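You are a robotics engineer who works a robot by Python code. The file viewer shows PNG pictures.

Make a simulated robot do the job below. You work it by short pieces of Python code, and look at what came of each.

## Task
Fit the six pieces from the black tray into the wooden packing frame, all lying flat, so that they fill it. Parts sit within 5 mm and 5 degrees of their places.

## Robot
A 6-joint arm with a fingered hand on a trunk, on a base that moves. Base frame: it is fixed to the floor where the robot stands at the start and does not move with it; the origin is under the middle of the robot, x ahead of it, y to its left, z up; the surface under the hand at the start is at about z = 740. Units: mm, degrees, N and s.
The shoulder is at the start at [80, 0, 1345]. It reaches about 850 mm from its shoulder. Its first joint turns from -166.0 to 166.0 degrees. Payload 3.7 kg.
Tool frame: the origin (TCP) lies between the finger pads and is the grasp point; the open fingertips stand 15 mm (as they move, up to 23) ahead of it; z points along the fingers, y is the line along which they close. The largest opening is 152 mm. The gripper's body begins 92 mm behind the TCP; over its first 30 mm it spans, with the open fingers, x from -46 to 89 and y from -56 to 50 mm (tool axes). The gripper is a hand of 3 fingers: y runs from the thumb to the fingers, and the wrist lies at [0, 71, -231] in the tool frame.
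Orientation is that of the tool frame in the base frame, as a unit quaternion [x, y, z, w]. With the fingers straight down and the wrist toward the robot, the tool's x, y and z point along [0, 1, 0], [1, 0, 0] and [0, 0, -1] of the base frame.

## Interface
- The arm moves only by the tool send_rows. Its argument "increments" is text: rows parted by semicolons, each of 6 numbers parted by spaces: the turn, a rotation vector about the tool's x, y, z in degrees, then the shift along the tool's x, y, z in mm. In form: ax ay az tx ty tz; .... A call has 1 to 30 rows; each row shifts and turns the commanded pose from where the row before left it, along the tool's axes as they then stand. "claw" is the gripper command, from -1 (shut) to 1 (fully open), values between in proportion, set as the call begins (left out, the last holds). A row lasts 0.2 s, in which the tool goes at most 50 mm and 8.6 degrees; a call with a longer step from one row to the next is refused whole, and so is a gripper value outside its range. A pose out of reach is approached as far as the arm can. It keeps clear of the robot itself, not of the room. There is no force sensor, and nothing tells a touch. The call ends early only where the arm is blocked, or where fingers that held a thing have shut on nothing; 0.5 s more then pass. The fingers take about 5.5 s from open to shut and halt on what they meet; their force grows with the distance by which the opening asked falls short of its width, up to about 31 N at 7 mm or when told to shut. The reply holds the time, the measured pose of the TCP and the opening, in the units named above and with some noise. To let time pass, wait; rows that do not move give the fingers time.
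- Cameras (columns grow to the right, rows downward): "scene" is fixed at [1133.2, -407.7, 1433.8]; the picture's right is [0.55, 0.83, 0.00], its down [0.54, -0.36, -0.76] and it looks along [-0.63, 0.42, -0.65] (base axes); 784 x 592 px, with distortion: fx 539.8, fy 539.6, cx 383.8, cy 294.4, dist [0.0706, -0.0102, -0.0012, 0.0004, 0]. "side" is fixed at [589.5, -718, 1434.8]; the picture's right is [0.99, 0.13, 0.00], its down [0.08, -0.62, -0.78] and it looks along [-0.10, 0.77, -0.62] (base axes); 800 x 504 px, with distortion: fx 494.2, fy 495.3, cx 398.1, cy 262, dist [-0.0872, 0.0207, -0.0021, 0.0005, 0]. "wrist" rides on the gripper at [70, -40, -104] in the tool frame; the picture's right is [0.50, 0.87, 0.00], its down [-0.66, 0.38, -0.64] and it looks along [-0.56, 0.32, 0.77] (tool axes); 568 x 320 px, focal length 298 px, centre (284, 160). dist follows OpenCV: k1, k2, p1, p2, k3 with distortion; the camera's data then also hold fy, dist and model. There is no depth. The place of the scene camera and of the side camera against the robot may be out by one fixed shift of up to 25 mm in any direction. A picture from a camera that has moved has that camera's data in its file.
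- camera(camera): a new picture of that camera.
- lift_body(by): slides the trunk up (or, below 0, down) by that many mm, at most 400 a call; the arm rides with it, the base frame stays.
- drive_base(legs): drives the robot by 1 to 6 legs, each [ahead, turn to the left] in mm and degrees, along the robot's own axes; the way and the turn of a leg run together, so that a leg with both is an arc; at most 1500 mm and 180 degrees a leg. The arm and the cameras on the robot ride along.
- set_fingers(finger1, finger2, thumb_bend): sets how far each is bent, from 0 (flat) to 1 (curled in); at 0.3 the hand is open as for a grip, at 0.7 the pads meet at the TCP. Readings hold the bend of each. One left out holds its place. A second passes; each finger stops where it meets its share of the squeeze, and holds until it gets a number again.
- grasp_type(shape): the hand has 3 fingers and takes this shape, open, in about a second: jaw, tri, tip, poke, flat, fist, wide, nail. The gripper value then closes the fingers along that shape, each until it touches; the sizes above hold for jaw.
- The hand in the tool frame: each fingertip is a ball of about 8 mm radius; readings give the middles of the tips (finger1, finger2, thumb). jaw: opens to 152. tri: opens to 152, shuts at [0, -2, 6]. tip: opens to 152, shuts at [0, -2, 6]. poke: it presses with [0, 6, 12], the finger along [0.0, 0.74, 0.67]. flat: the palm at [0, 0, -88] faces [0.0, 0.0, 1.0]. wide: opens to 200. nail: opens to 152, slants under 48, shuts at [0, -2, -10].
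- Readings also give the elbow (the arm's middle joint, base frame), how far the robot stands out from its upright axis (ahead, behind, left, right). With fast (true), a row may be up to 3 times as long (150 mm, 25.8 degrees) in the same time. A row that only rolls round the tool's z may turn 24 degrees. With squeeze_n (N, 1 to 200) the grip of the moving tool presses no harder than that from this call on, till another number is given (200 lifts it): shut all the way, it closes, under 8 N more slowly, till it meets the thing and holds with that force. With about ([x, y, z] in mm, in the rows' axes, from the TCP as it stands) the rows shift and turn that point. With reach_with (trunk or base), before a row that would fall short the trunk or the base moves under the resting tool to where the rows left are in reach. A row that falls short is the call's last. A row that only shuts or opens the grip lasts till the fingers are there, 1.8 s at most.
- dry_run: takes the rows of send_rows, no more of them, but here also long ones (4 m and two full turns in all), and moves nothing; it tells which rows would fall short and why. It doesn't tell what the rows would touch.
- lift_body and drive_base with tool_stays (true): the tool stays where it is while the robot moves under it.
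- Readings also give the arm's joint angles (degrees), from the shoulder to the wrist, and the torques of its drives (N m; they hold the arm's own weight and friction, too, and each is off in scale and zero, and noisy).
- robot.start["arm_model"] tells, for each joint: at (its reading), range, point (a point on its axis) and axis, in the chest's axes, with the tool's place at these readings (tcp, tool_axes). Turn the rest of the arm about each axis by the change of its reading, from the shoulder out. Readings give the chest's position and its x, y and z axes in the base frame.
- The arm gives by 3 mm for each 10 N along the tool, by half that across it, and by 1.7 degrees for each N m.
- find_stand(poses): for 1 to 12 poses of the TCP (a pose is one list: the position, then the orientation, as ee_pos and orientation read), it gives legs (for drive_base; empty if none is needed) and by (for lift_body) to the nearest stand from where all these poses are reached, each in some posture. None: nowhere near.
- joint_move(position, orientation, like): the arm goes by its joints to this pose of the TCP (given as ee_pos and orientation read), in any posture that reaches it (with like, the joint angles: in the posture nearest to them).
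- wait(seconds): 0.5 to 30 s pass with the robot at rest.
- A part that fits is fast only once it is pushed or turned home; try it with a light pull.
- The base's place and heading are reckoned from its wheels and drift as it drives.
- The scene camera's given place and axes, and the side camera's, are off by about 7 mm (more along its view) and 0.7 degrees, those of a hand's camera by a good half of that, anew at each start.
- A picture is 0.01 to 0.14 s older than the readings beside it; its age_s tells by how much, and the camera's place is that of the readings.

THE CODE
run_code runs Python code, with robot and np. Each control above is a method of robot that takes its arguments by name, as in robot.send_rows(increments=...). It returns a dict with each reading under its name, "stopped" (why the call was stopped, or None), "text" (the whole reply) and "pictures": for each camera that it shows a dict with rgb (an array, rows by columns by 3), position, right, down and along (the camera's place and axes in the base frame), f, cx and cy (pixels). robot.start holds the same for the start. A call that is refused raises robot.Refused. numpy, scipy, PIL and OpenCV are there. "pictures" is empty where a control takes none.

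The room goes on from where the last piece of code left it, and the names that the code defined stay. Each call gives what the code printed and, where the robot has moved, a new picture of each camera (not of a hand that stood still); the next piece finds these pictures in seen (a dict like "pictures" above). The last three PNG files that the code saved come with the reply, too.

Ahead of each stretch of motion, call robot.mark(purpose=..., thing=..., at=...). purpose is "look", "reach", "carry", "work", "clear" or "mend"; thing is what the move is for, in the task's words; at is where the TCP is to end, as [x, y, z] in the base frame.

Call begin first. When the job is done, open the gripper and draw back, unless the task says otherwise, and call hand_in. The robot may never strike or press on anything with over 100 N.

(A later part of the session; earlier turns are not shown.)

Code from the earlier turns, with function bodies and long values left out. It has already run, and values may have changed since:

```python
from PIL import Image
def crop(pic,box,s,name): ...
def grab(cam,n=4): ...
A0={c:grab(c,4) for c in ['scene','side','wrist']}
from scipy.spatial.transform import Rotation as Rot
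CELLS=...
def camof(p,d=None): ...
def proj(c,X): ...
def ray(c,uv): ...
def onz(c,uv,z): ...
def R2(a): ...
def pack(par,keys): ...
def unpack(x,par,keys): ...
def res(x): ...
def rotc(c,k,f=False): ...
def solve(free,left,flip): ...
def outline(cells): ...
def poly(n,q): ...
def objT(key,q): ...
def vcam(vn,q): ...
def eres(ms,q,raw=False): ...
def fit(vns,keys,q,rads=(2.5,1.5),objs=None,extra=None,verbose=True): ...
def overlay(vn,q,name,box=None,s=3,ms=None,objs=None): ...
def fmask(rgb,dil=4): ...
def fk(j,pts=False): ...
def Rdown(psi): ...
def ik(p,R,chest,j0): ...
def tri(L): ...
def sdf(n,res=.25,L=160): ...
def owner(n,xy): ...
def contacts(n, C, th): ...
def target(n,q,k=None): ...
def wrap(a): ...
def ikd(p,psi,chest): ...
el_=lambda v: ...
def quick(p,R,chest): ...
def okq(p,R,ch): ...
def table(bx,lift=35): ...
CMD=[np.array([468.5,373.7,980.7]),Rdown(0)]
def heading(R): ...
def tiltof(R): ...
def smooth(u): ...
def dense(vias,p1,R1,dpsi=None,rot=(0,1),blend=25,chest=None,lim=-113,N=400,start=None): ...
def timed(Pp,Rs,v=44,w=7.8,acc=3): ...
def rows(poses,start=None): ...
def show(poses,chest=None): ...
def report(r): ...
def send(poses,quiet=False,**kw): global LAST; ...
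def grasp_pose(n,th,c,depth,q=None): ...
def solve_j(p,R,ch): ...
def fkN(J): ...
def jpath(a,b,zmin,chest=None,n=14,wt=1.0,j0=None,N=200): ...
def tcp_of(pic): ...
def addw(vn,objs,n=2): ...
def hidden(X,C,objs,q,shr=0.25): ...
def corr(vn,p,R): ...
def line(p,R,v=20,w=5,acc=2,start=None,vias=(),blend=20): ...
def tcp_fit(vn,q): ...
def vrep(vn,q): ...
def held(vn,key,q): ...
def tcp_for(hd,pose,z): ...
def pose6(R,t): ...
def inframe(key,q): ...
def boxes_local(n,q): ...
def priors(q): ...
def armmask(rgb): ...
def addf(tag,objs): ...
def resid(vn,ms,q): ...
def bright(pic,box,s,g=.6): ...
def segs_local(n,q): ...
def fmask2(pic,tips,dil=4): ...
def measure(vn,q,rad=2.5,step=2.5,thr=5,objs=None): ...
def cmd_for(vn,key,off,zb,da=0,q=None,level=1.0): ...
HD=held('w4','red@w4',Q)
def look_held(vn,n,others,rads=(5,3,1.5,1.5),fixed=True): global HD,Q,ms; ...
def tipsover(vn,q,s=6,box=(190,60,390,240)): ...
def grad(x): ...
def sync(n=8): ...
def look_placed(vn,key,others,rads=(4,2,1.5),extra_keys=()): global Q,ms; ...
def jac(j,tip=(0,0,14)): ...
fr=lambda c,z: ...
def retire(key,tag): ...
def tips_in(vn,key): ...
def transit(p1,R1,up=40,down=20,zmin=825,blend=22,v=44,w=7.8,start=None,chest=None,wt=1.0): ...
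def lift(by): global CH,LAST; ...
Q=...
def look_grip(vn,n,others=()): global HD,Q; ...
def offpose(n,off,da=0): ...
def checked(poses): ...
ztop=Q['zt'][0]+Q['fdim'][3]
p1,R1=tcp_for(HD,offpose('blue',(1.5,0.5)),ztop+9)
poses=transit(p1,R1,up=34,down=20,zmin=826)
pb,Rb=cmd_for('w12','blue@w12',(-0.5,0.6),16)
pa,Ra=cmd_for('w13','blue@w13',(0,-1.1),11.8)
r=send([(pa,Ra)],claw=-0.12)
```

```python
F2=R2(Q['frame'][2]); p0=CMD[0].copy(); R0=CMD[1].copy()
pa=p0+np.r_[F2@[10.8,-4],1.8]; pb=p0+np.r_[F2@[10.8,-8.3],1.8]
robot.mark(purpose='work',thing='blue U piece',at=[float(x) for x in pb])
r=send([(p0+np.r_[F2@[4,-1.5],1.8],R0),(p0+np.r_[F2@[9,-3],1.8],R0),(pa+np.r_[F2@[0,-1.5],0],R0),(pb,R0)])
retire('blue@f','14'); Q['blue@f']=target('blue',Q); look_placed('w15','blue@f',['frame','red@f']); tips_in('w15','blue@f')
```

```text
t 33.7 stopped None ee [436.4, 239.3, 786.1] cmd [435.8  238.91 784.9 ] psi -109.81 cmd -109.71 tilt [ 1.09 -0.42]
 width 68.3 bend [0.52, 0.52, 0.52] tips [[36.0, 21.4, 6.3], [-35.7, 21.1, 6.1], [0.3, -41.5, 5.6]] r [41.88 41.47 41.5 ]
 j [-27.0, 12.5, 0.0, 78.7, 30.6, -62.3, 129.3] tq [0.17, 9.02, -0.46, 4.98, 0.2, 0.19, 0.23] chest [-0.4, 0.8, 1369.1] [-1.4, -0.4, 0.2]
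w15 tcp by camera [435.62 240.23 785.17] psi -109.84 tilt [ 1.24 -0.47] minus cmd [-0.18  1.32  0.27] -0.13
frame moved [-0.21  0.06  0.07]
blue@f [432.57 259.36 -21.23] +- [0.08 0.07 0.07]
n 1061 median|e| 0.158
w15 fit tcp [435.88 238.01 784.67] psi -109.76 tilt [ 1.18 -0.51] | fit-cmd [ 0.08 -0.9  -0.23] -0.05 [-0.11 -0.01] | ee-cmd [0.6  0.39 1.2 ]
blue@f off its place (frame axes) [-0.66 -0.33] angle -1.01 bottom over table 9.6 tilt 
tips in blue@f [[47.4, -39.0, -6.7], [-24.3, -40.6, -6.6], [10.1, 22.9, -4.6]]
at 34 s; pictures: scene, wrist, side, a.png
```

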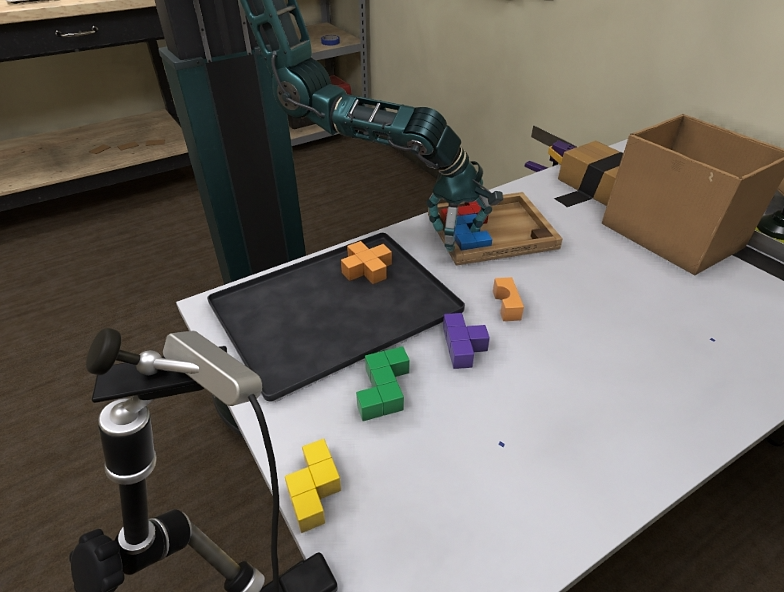

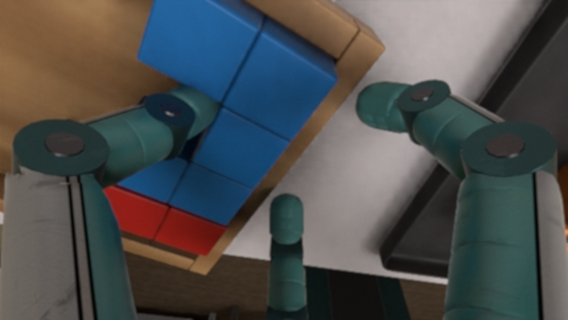

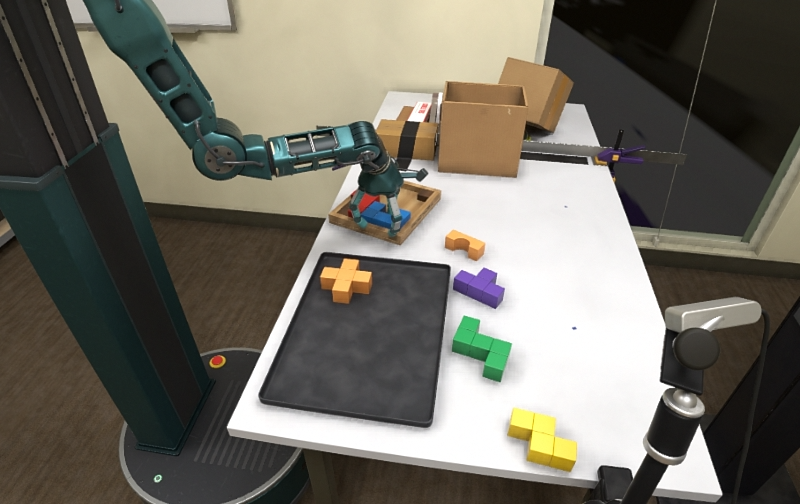

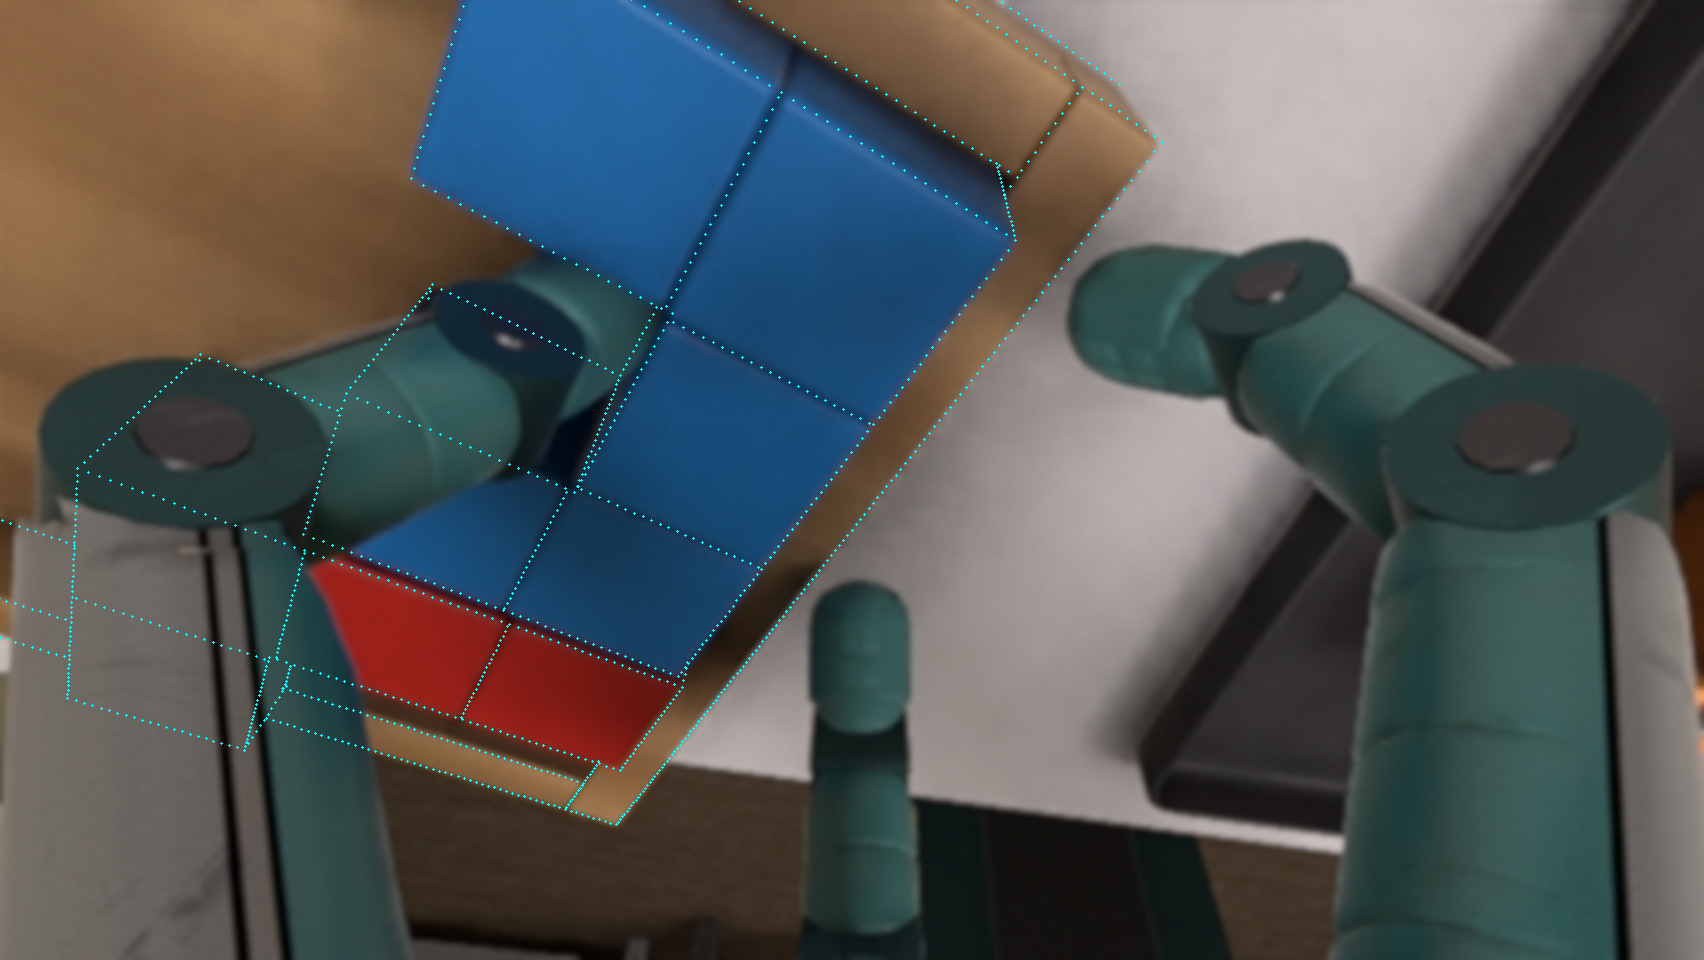

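```python
cS=vcam('side0',Q); cC=vcam('scene0',Q)
for X in [(354,-231,0),(390,-231,0),(330,-180,0)]: print(X,proj(cC,np.array(X,float)),proj(cS,np.array(X,float)))
for X in [(946,-250,600),(910,-250,600),(946,-250,650)]: print(X,proj(cS,np.array(X,float)))
I=Image.new('RGB',(1700,1100)); I.paste(bright(A0['side'],(280,430,380,504),8,.5),(0,0)); I.paste(bright(A0['scene'],(195,370,295,444),8,.5),(820,0)); I.paste(bright(A0['side'],(560,445,760,504),8,.5),(0,610)); I.save('a.png')
bright(A0['scene'],(500,380,784,592),5,.5).save('b.png')
py,Ry=grasp_pose('yellow',225,(-12,22),7.5); print(py,heading(Ry))
print(robot.find_stand(poses=[list(map(float,np.r_[py,Rot.from_matrix(Ry).as_quat()]))])['text'])
```

```text
(354, -231, 0) [[281.62 509.79]] [[330.04 559.35]]
(390, -231, 0) [[287.32 520.44]] [[343.09 561.36]]
(330, -180, 0) [[294.55 493.08]] [[325.7  539.02]]
(946, -250, 600) [[627.29 487.88]]
(910, -250, 600) [[606.85 485.99]]
(946, -250, 650) [[636.54 473.89]]
[ 750.34 -262.26  773.52] -145.32473259270694
legs: [[0.0, -71.6], [474.3, 0.0], [0.0, 71.6]]
by: -300.0
at 34 s; pictures: scene, wrist, side, a.png, b.png
```

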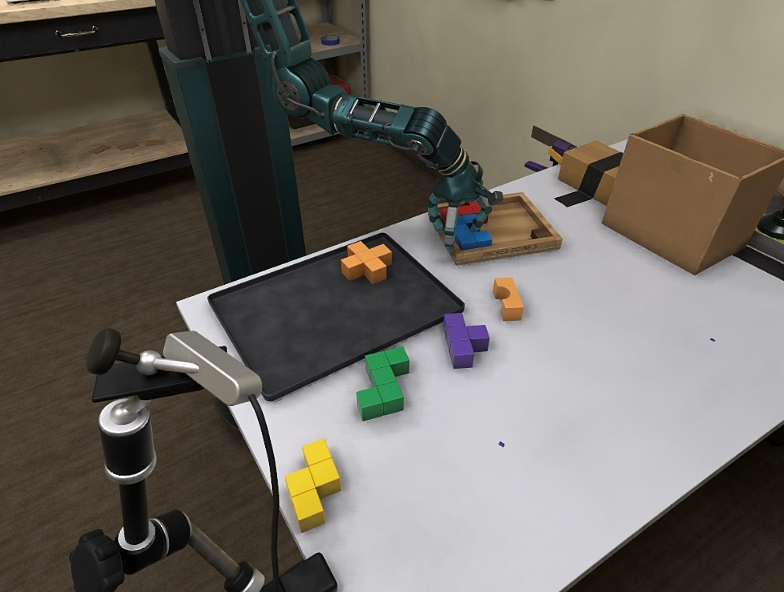

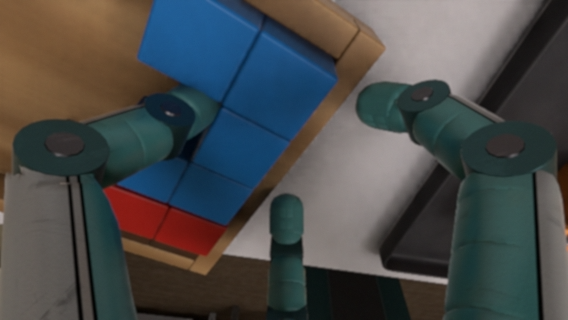

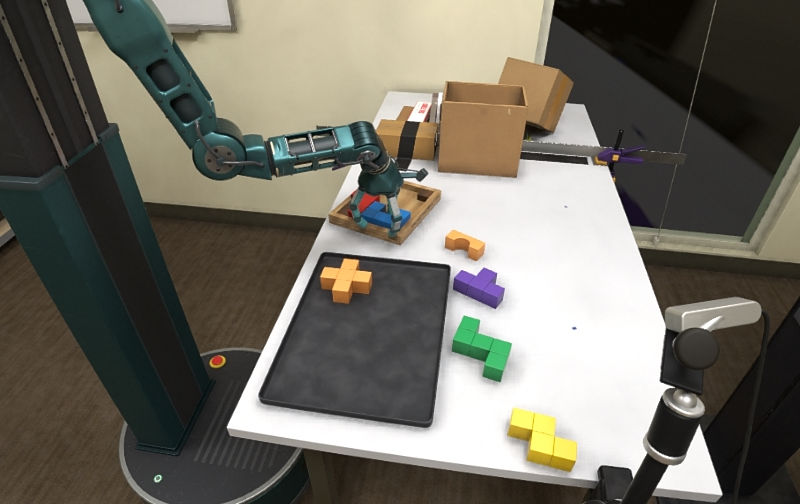

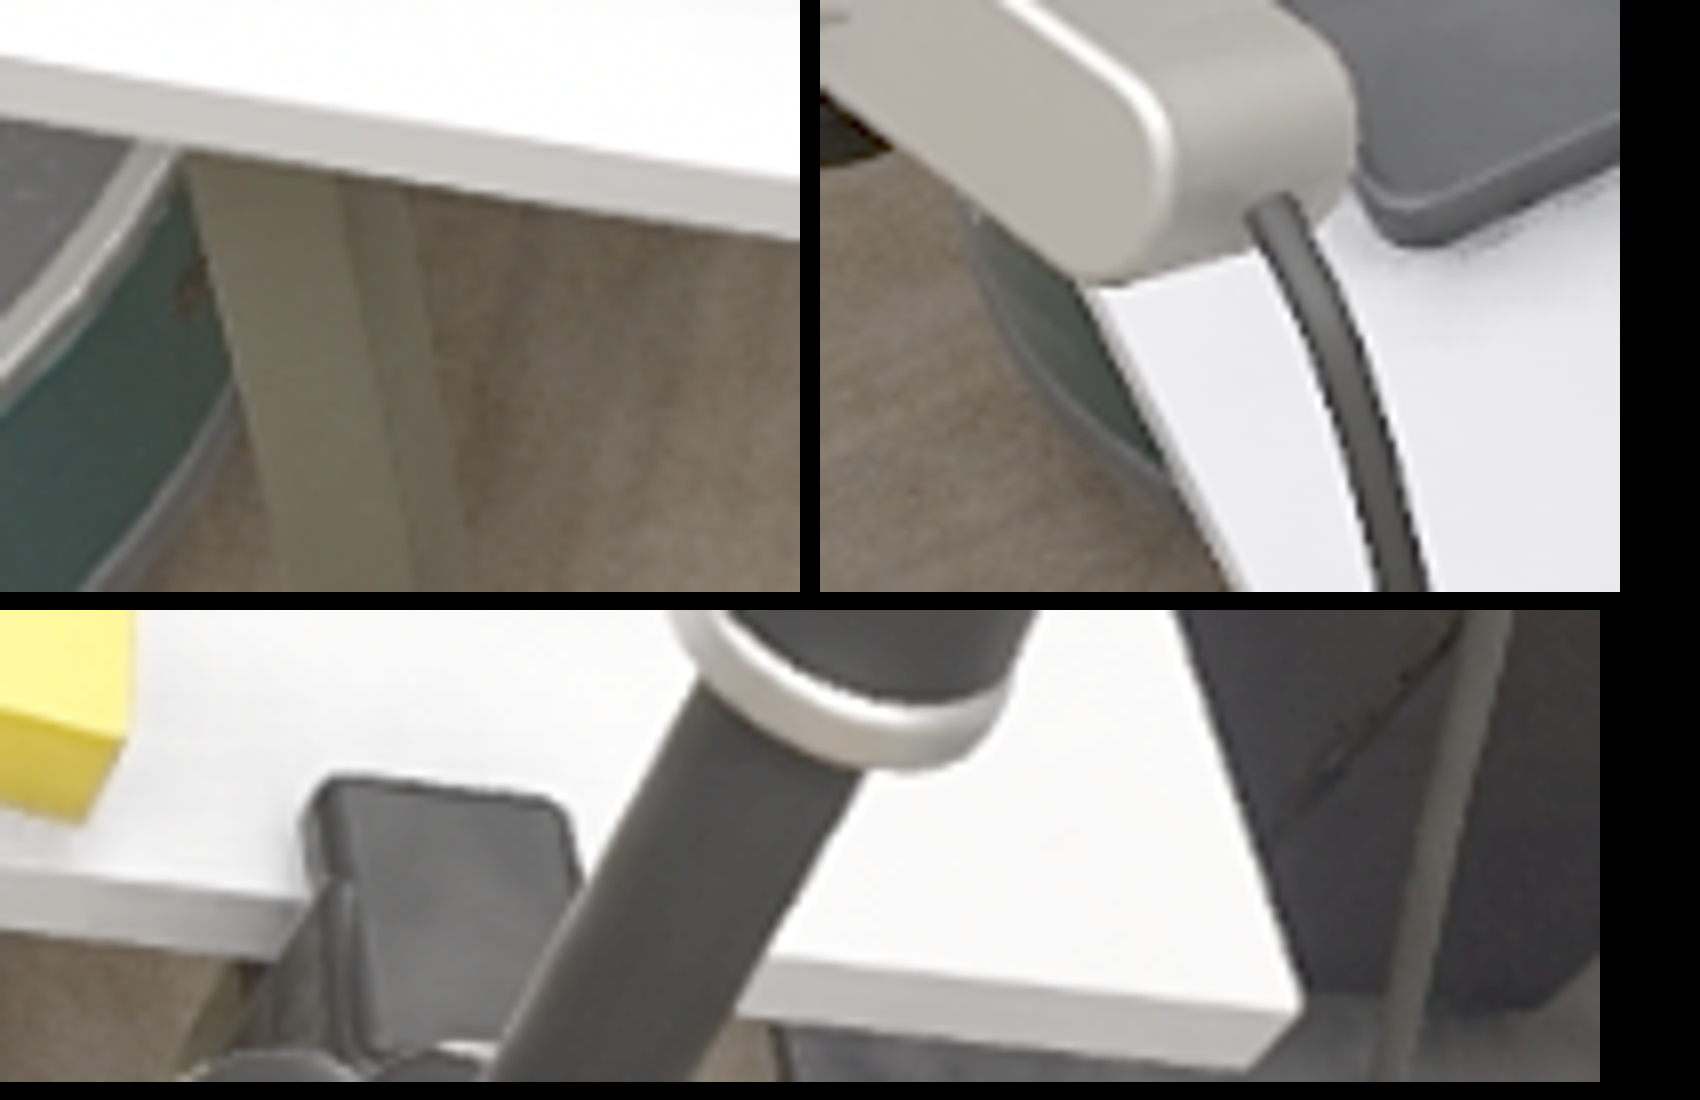

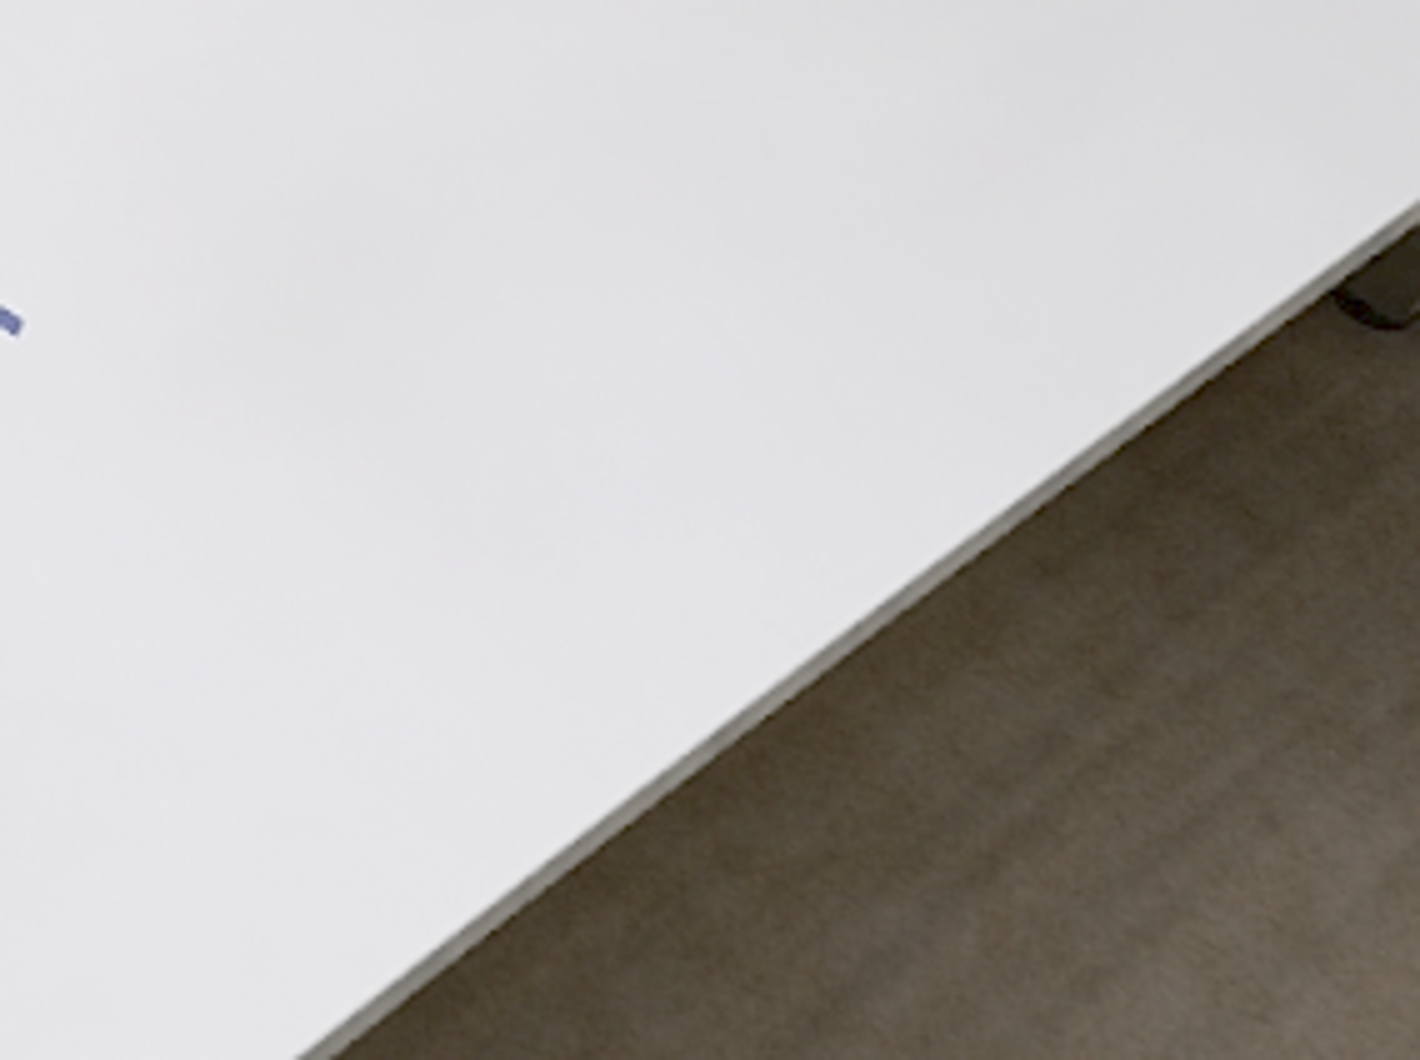

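```python
c1,c2=onz(cS,[(227,428),(722.5,493.5)],742.4)[:,:2]; ex=(c2-c1)/np.linalg.norm(c2-c1); ey=np.array([-ex[1],ex[0]]); Wd=np.linalg.norm(c2-c1); print(c1,c2,Wd)
print('far foot',onz(cC,[(777,441)],0),(onz(cC,[(777,441)],0)[0,:2]-c1)@np.c_[ex,ey])
def atin(uvs,d):
    o=[]
    for uv in uvs:
        r_=ray(cS,[uv])[0,:2]; s=(d-(cS['C'][:2]-c1)@ey)/(r_@ey); o.append((cS['C'][:2]+s*r_-c1)@ex)
    return np.mean(o)
for d in (60,80,100,120,140,160):
    print(d,'inner far corner left',atin([(331.25,453.1),(339.75,503.75)],d).round(1),'right',(Wd-atin([(588.75,488.75),(581.9,501.25)],d)).round(1),'| near outer',atin([(303.1,449),(316.5,503.75)],d).round(1),'near inner',atin([(322.5,451.5),(332.3,503.75)],d).round(1))
```

```text
[ 269.74 -306.52] [1026.7  -322.89] 757.1393856332982
far foot [[ 970.81 1100.83    0.  ]] [ 670.47 1422.18]
60 inner far corner left 144.5 right 151.7 | near outer 91.4 near inner 128.0
80 inner far corner left 136.2 right 139.5 | near outer 80.6 near inner 118.9
100 inner far corner left 127.8 right 127.3 | near outer 69.9 near inner 109.8
120 inner far corner left 119.5 right 115.1 | near outer 59.2 near inner 100.7
140 inner far corner left 111.1 right 102.8 | near outer 48.5 near inner 91.7
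160 inner far corner left 102.8 right 90.6 | near outer 37.8 near inner 82.6
at 34 s; pictures: none, as the robot has not moved
```

```python
def pp(n,th,c,sym=0,depth=7):
    com=np.mean(CELLS[n],0)*34; pg,Rg=grasp_pose(n,th,c,depth); T=target(n,Q); cc=com+R2(sym)@(np.array(c)-com)
    return (pg,Rg),(np.r_[T[:2]+R2(T[2])@cc,786],Rdown(T[2]+th+sym))
PL={'purple':pp('purple',330,(0,10.2)),'orange':pp('orange',165,(10.7,10.7)),'green':pp('green',165,(30.2,-3.8)),'green2':pp('green',150,(-10,-10)),'yellow':pp('yellow',110,(6,3.6))}
for bx in(115,130):
  for n,(a,b) in PL.items():
    print(bx,n,a[0],round(heading(a[1])),b[0],round(heading(b[1])))
    for h in ((1290,1305,1320,1335) if n!='yellow' else (1080,1110,1140,1200)):
        ch=np.array([bx,0,h]); print('   ',h,*[np.round(quick(p+[0,0,dz],R,ch)[:4]).astype(int) for (p,R),dz in((a,0),(a,30),(b,0),(b,30))])
```

```text
115 purple [667.44  72.58 774.02] -58 [424.94 433.18 786.  ] 130
    1290 [  23 -106   64 1056] [  37 -112   69 1051] [  18 -105  -64 1069] [  32 -112  -69 1064]
    1305 [  16 -102   61 1076] [  30 -109   66 1068] [  11 -101  -61 1091] [  25 -109  -67 1081]
    1320 [   8  -98   58 1100] [  23 -106   64 1086] [   4  -96  -58 1119] [  18 -105  -64 1099]
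    1335 [   0  -88   51 1148] [  16 -102   61 1106] [  -4  -89  -53 1156] [  11 -101  -61 1121]
115 orange [401.89  59.88 777.39] 164 [494.37 393.57 786.  ] 145
    1290 [ 283  -79 -135  962] [ 308  -85 -139  959] [  40  -96  -87 1039] [  54 -101  -91 1038]
    1305 [ 269  -76 -134  977] [ 296  -82 -137  976] [  32  -93  -85 1056] [  47  -99  -89 1053]
    1320 [ 256  -73 -132  993] [ 283  -79 -135  992] [  25  -90  -82 1074] [  40  -96  -87 1069]
    1335 [ 243  -70 -130 1008] [ 269  -76 -134 1007] [  17  -87  -79 1095] [  32  -93  -85 1086]
115 green [ 697.39 -105.92  774.02] 149 [431.94 364.81 786.  ] 145
    1290 [  77  -62 -155 1000] [  92  -68 -157 1001] [  86 -106  -89  998] [ 101 -111  -93 1000]
    1305 [  69  -58 -154 1015] [  85  -65 -156 1015] [  78 -104  -87 1013] [  94 -109  -91 1014]
    1320 [  60  -55 -153 1031] [  77  -62 -155 1030] [  70 -101  -85 1028] [  86 -106  -89 1028]
    1335 [  51  -52 -152 1047] [  69  -58 -154 1045] [  61  -99  -82 1043] [  78 -104  -87 1043]
115 green2 [ 657.01 -100.96  774.02] 134 [392.08 372.88 786.  ] 130
    1290 [ 103  -71 -140  983] [ 119  -77 -142  985] [  78 -117  -72 1004] [  92 -122  -77 1006]
    1305 [  94  -68 -138  997] [ 111  -74 -141  998] [  70 -115  -70 1019] [  85 -120  -75 1020]
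    1320 [  85  -65 -137 1012] [ 103  -71 -140 1013] [  61 -112  -68 1034] [  78 -117  -72 1034]
    1335 [  76  -62 -135 1028] [  94  -68 -138 1027] [  53 -109  -66 1050] [  70 -115  -70 1049]
115 yellow [ 764.75 -283.59  774.02] 100 [487.75 318.39 786.  ] 180
    1080 [   5  -78 -120  999] [   8  -82 -123 1005] [ 214 -117 -150  815] [ 217 -121 -154  831]
    1110 [   1  -71 -115 1037] [   5  -78 -120 1029] [ 208 -112 -147  831] [ 214 -117 -150  845]
    1140 [  -5  -67 -111 1064] [   1  -71 -115 1067] [ 200 -108 -144  850] [ 208 -112 -147  861]
    1200 [ -21  -63 -107 1093] [ -13  -65 -109 1108] [ 178  -98 -137  894] [ 189 -103 -140  901]
130 purple [667.44  72.58 774.02] -58 [424.94 433.18 786.  ] 130
    1290 [  36 -109   66 1038] [  50 -115   71 1036] [  23 -108  -64 1062] [  36 -114  -69 1058]
    1305 [  28 -106   64 1056] [  43 -112   69 1051] [  16 -104  -61 1082] [  30 -111  -66 1074]
    1320 [  20 -102   61 1075] [  36 -109   66 1068] [   8  -99  -58 1105] [  23 -108  -64 1092]
    1335 [  12  -98   58 1097] [  28 -106   64 1086] [   0  -92  -53 1145] [  16 -104  -61 1112]
130 orange [401.89  59.88 777.39] 164 [494.37 393.57 786.  ] 145
    1290 [ 289  -80 -132  966] [ 315  -86 -136  964] [  46  -98  -87 1032] [  60 -103  -91 1032]
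    1305 [ 275  -77 -131  982] [ 302  -83 -134  980] [  39  -95  -85 1049] [  53 -101  -89 1047]
    1320 [ 262  -74 -129  997] [ 289  -80 -132  996] [  31  -92  -82 1066] [  46  -98  -87 1062]
    1335 [ 248  -71 -127 1012] [ 275  -77 -131 1012] [  23  -89  -79 1085] [  39  -95  -85 1079]
130 green [ 697.39 -105.92  774.02] 149 [431.94 364.81 786.  ] 145
    1290 [  89  -63 -156  991] [ 105  -69 -158  993] [  91 -108  -88  995] [ 106 -112  -92  997]
    1305 [  81  -60 -155 1006] [  97  -66 -157 1007] [  83 -106  -86 1009] [  99 -110  -90 1011]
    1320 [  72  -57 -154 1021] [  89  -63 -156 1021] [  75 -103  -84 1024] [  91 -108  -88 1025]
    1335 [  63  -54 -153 1037] [  81  -60 -155 1036] [  66 -100  -81 1040] [  83 -106  -86 1039]
130 green2 [ 657.01 -100.96  774.02] 134 [392.08 372.88 786.  ] 130
    1290 [ 115  -72 -141  976] [ 132  -78 -143  978] [  82 -119  -71 1001] [  97 -124  -76 1003]
    1305 [ 106  -69 -139  990] [ 124  -75 -142  992] [  74 -116  -69 1016] [  89 -121  -73 1017]
    1320 [  97  -66 -138 1005] [ 115  -72 -141 1006] [  65 -114  -67 1031] [  82 -119  -71 1031]
    1335 [  88  -64 -136 1021] [ 106  -69 -139 1020] [  57 -111  -65 1047] [  74 -116  -69 1046]
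130 yellow [ 764.75 -283.59  774.02] 100 [487.75 318.39 786.  ] 180
    1080 [  19  -84 -125  963] [  22  -88 -127  974] [ 222 -118 -150  812] [ 226 -122 -154  828]
    1110 [  14  -80 -122  986] [  19  -84 -125  993] [ 216 -114 -147  828] [ 222 -118 -150  842]
    1140 [   8  -75 -118 1015] [  14  -80 -122 1016] [ 207 -109 -143  847] [ 216 -114 -147  858]
    1200 [  -8  -62 -108 1091] [   1  -67 -112 1092] [ 185 -100 -136  890] [ 197 -105 -140  898]
at 34 s; pictures: none, as the robot has not moved
```

```python
p0=CMD[0].copy(); R0=CMD[1].copy(); o=lambda x,y,z:(p0+np.r_[F2@[x,y],z],R0)
robot.mark(purpose='work',thing='blue U piece',at=[float(x) for x in o(.6,-1.8,0)[0]])
send([o(.6,-1.8,0)],quiet=True)
p1=o(-4,5,42)[0]; R1=Rdown(heading(R0))
robot.mark(purpose='clear',thing='blue U piece',at=[float(x) for x in p1])
send([o(-2.5,2,1.5)]+line(p1,R1,v=20,start=o(-2.5,2,1.5)),claw=-0.05)
retire('blue@f','15'); look_placed('w16','blue@f',['frame','red@f'])
```

```text
t 35.9 stopped None ee [433.0, 244.5, 826.1] cmd [433.77 244.98 826.9 ] psi -109.70 cmd -109.71 tilt [-0.15 -0.21]
 width 71.2 bend [0.51, 0.51, 0.51] tips [[38.4, 21.8, 6.3], [-38.5, 21.9, 6.1], [0.2, -43.4, 5.6]] r [44.16 44.29 43.4 ]
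 j [-28.6, 12.9, 0.0, 87.5, 26.8, -70.4, 136.0] tq [0.89, 9.96, -0.49, 6.06, 0.38, 0.25, 0.15] chest [-0.5, 0.9, 1369.1] [-1.4, -0.4, 0.2]
w16 tcp by camera [433.68 244.47 826.06] psi -109.70 tilt [-0.11 -0.27] minus cmd [-0.1  -0.51 -0.84] 0.01
frame moved [-0.02 -0.05  0.12]
blue@f [432.66 258.37 -20.12] +- [0.1  0.08 0.08]
n 1202 median|e| 0.156
w16 fit tcp [433.37 244.41 826.39] psi -109.68 tilt [-0.12 -0.32] | fit-cmd [-0.41 -0.58 -0.51] 0.03 [-0.12 -0.32] | ee-cmd [-0.77 -0.48 -0.8 ]
blue@f off its place (frame axes) [-0.5  -1.22] angle 0.10 bottom over table 9.6 tilt
at 36 s; pictures: scene, wrist, side, a.png
```

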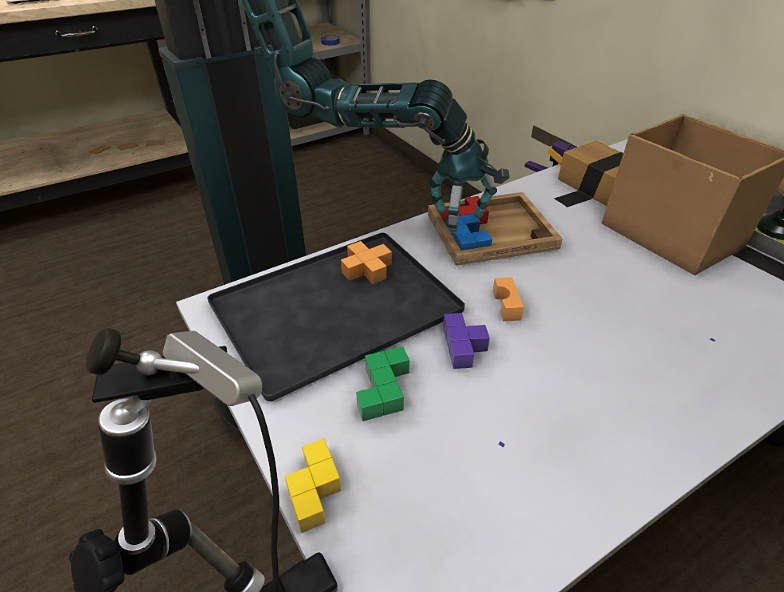

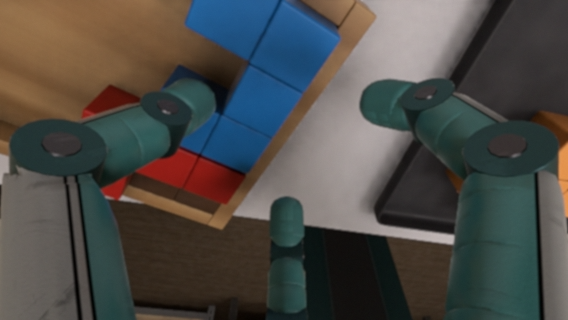

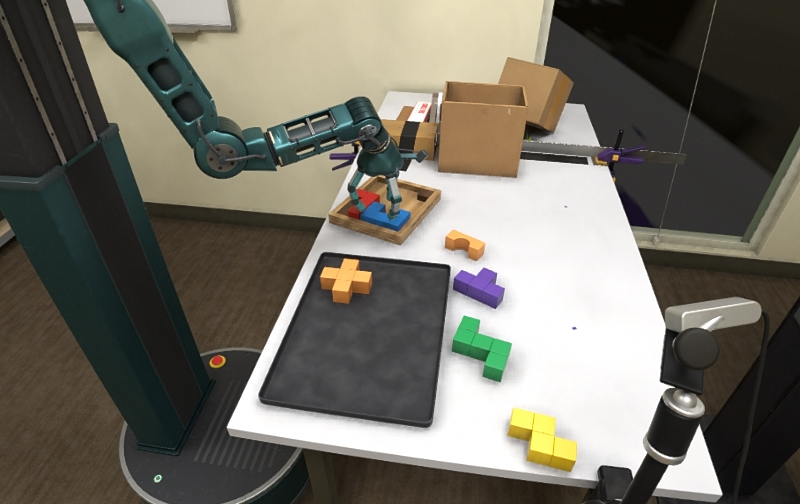

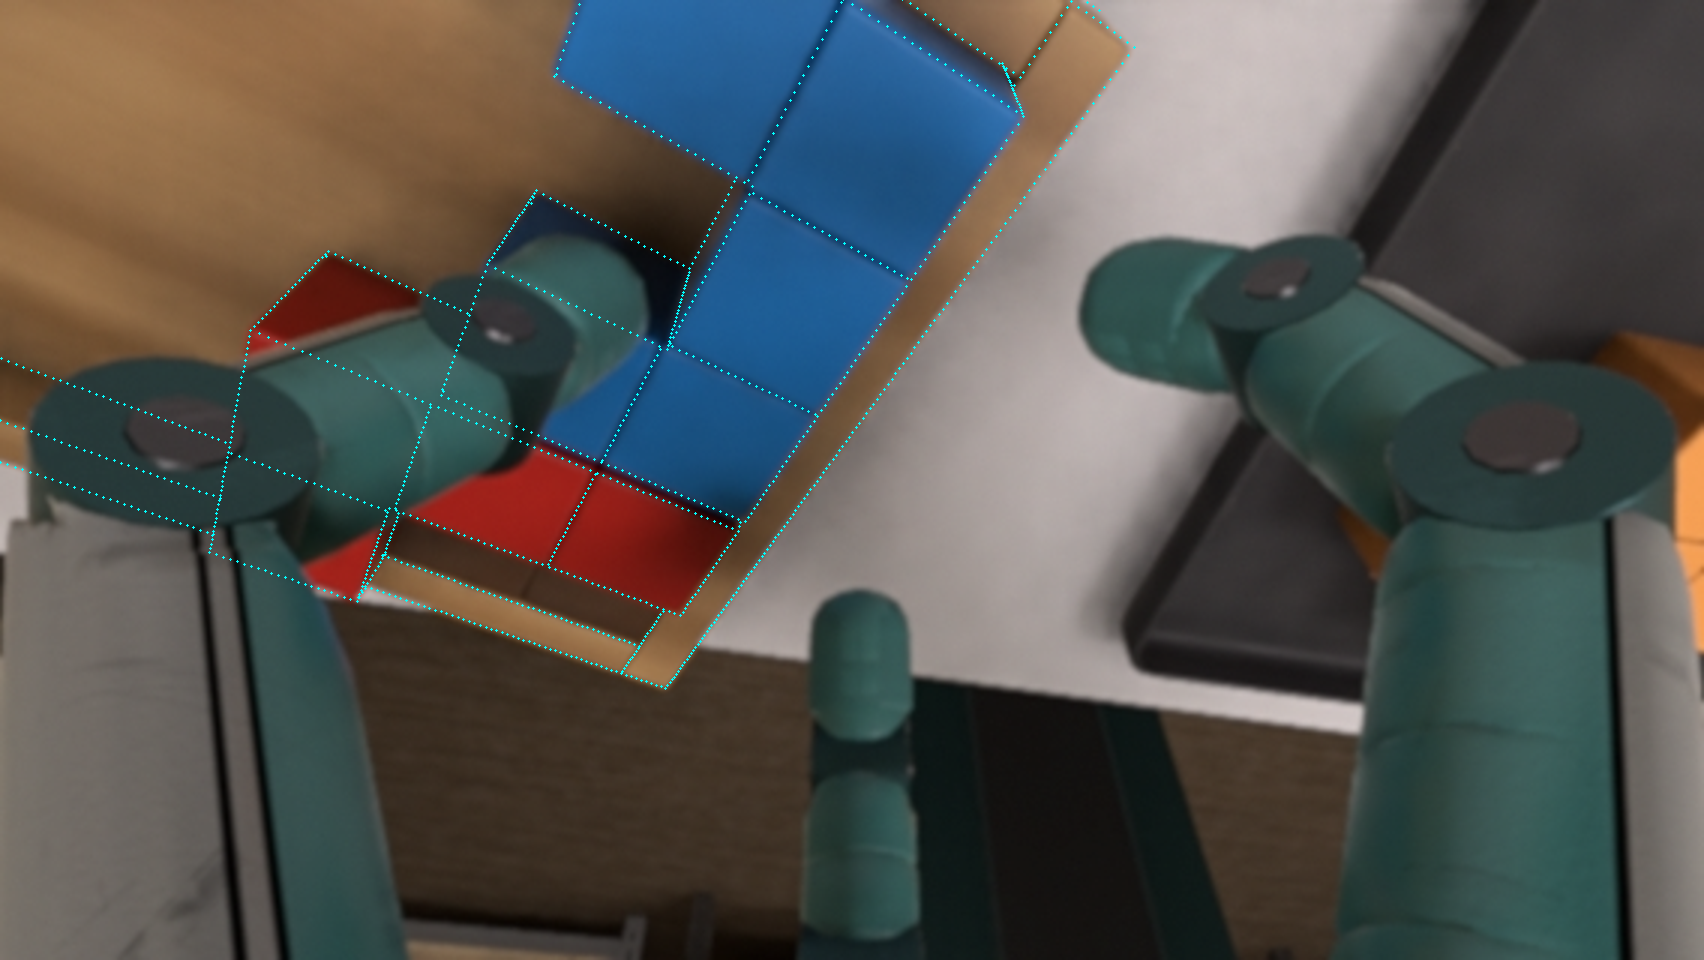

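```python
pg,Rg=grasp_pose('purple',330,(0,10.2),7)
robot.mark(purpose='reach',thing='purple T piece',at=[float(x) for x in pg])
r=robot.drive_base(legs=[[130,0]]); LAST=r; report(r); print(r['text'].split('\n')[-2:])
if not r['stopped']:
    r=robot.lift_body(by=-50,tool_stays=True); LAST=r; report(r); print(r['chest axes'])
sync()
addw('w17',['frame','red@f','blue@f','orange']); overlay('w17',Q,'b.png')
Q,ms=fit(['w17'],['d_w17'],Q,rads=(8,5,3,1.5)); vrep('w17',Q); overlay('w17',Q,'a.png')
```

```text
t 37.6 stopped None ee [564.2, 247.3, 825.8] cmd [433.77 244.98 826.9 ] psi -109.45 cmd -109.71 tilt [-0.09  0.13]
 width 71.2 bend [0.51, 0.51, 0.51] tips [[38.4, 21.8, 6.3], [-38.5, 21.9, 6.1], [0.2, -43.4, 5.6]] r [44.16 44.29 43.4 ]
 j [-28.6, 13.1, 0.0, 87.2, 26.9, -70.5, 136.0] tq [0.82, 10.0, -0.63, 5.38, 0.33, 0.26, 0.25] chest [131.4, 1.5, 1370.6] [129.7, 0.2, 0.1]
['chest position: [131.4, 1.5, 1370.6]', 'chest axes: [[1.0, 0.0011, -0.0015], [-0.0011, 1.0, -0.0001], [0.0015, 0.0001, 1.0]]']
t 39.0 stopped None ee [562.5, 247.0, 828.4] cmd [433.77 244.98 826.9 ] psi -109.70 cmd -109.71 tilt [0.02 0.11]
 width 71.2 bend [0.51, 0.51, 0.51] tips [[38.4, 21.8, 6.3], [-38.5, 21.9, 6.1], [0.2, -43.4, 5.6]] r [44.16 44.29 43.4 ]
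 j [-28.6, 14.3, 0.0, 96.4, 25.7, -79.7, 140.8] tq [0.19, 9.91, -0.72, 5.49, 0.28, 0.43, 0.14] chest [129.2, -0.1, 1320.1] [129.7, 0.2, 0.1]
[[1.0, 0.0011, 0.0001], [-0.0011, 1.0, -0.0001], [-0.0001, 0.0001, 1.0]]
commanded [562.95 246.57 826.9 ] psi -109.64 [-0.11  0.04] rms 0.25 was [433.77 244.98 826.9 ] -109.71
tips [[ 38.04  22.18   6.01]
 [-38.04  21.97   5.85]
 [  0.05 -44.02   5.97]]
w17 tcp by camera [563.64 245.66 827.21] psi -109.62 tilt [-0.06 -0.07] minus cmd [ 0.7  -0.91  0.31] 0.01
n 634 median|e| 0.304
w17 fit tcp [564.21 245.34 827.33] psi -109.69 tilt [-0.01 -0.14] | fit-cmd [ 1.27 -1.23  0.43] -0.05 [ 0.1  -0.18] | ee-cmd [-0.45  0.43  1.5 ]
at 39 s; pictures: scene, wrist, side, b.png, a.png
```

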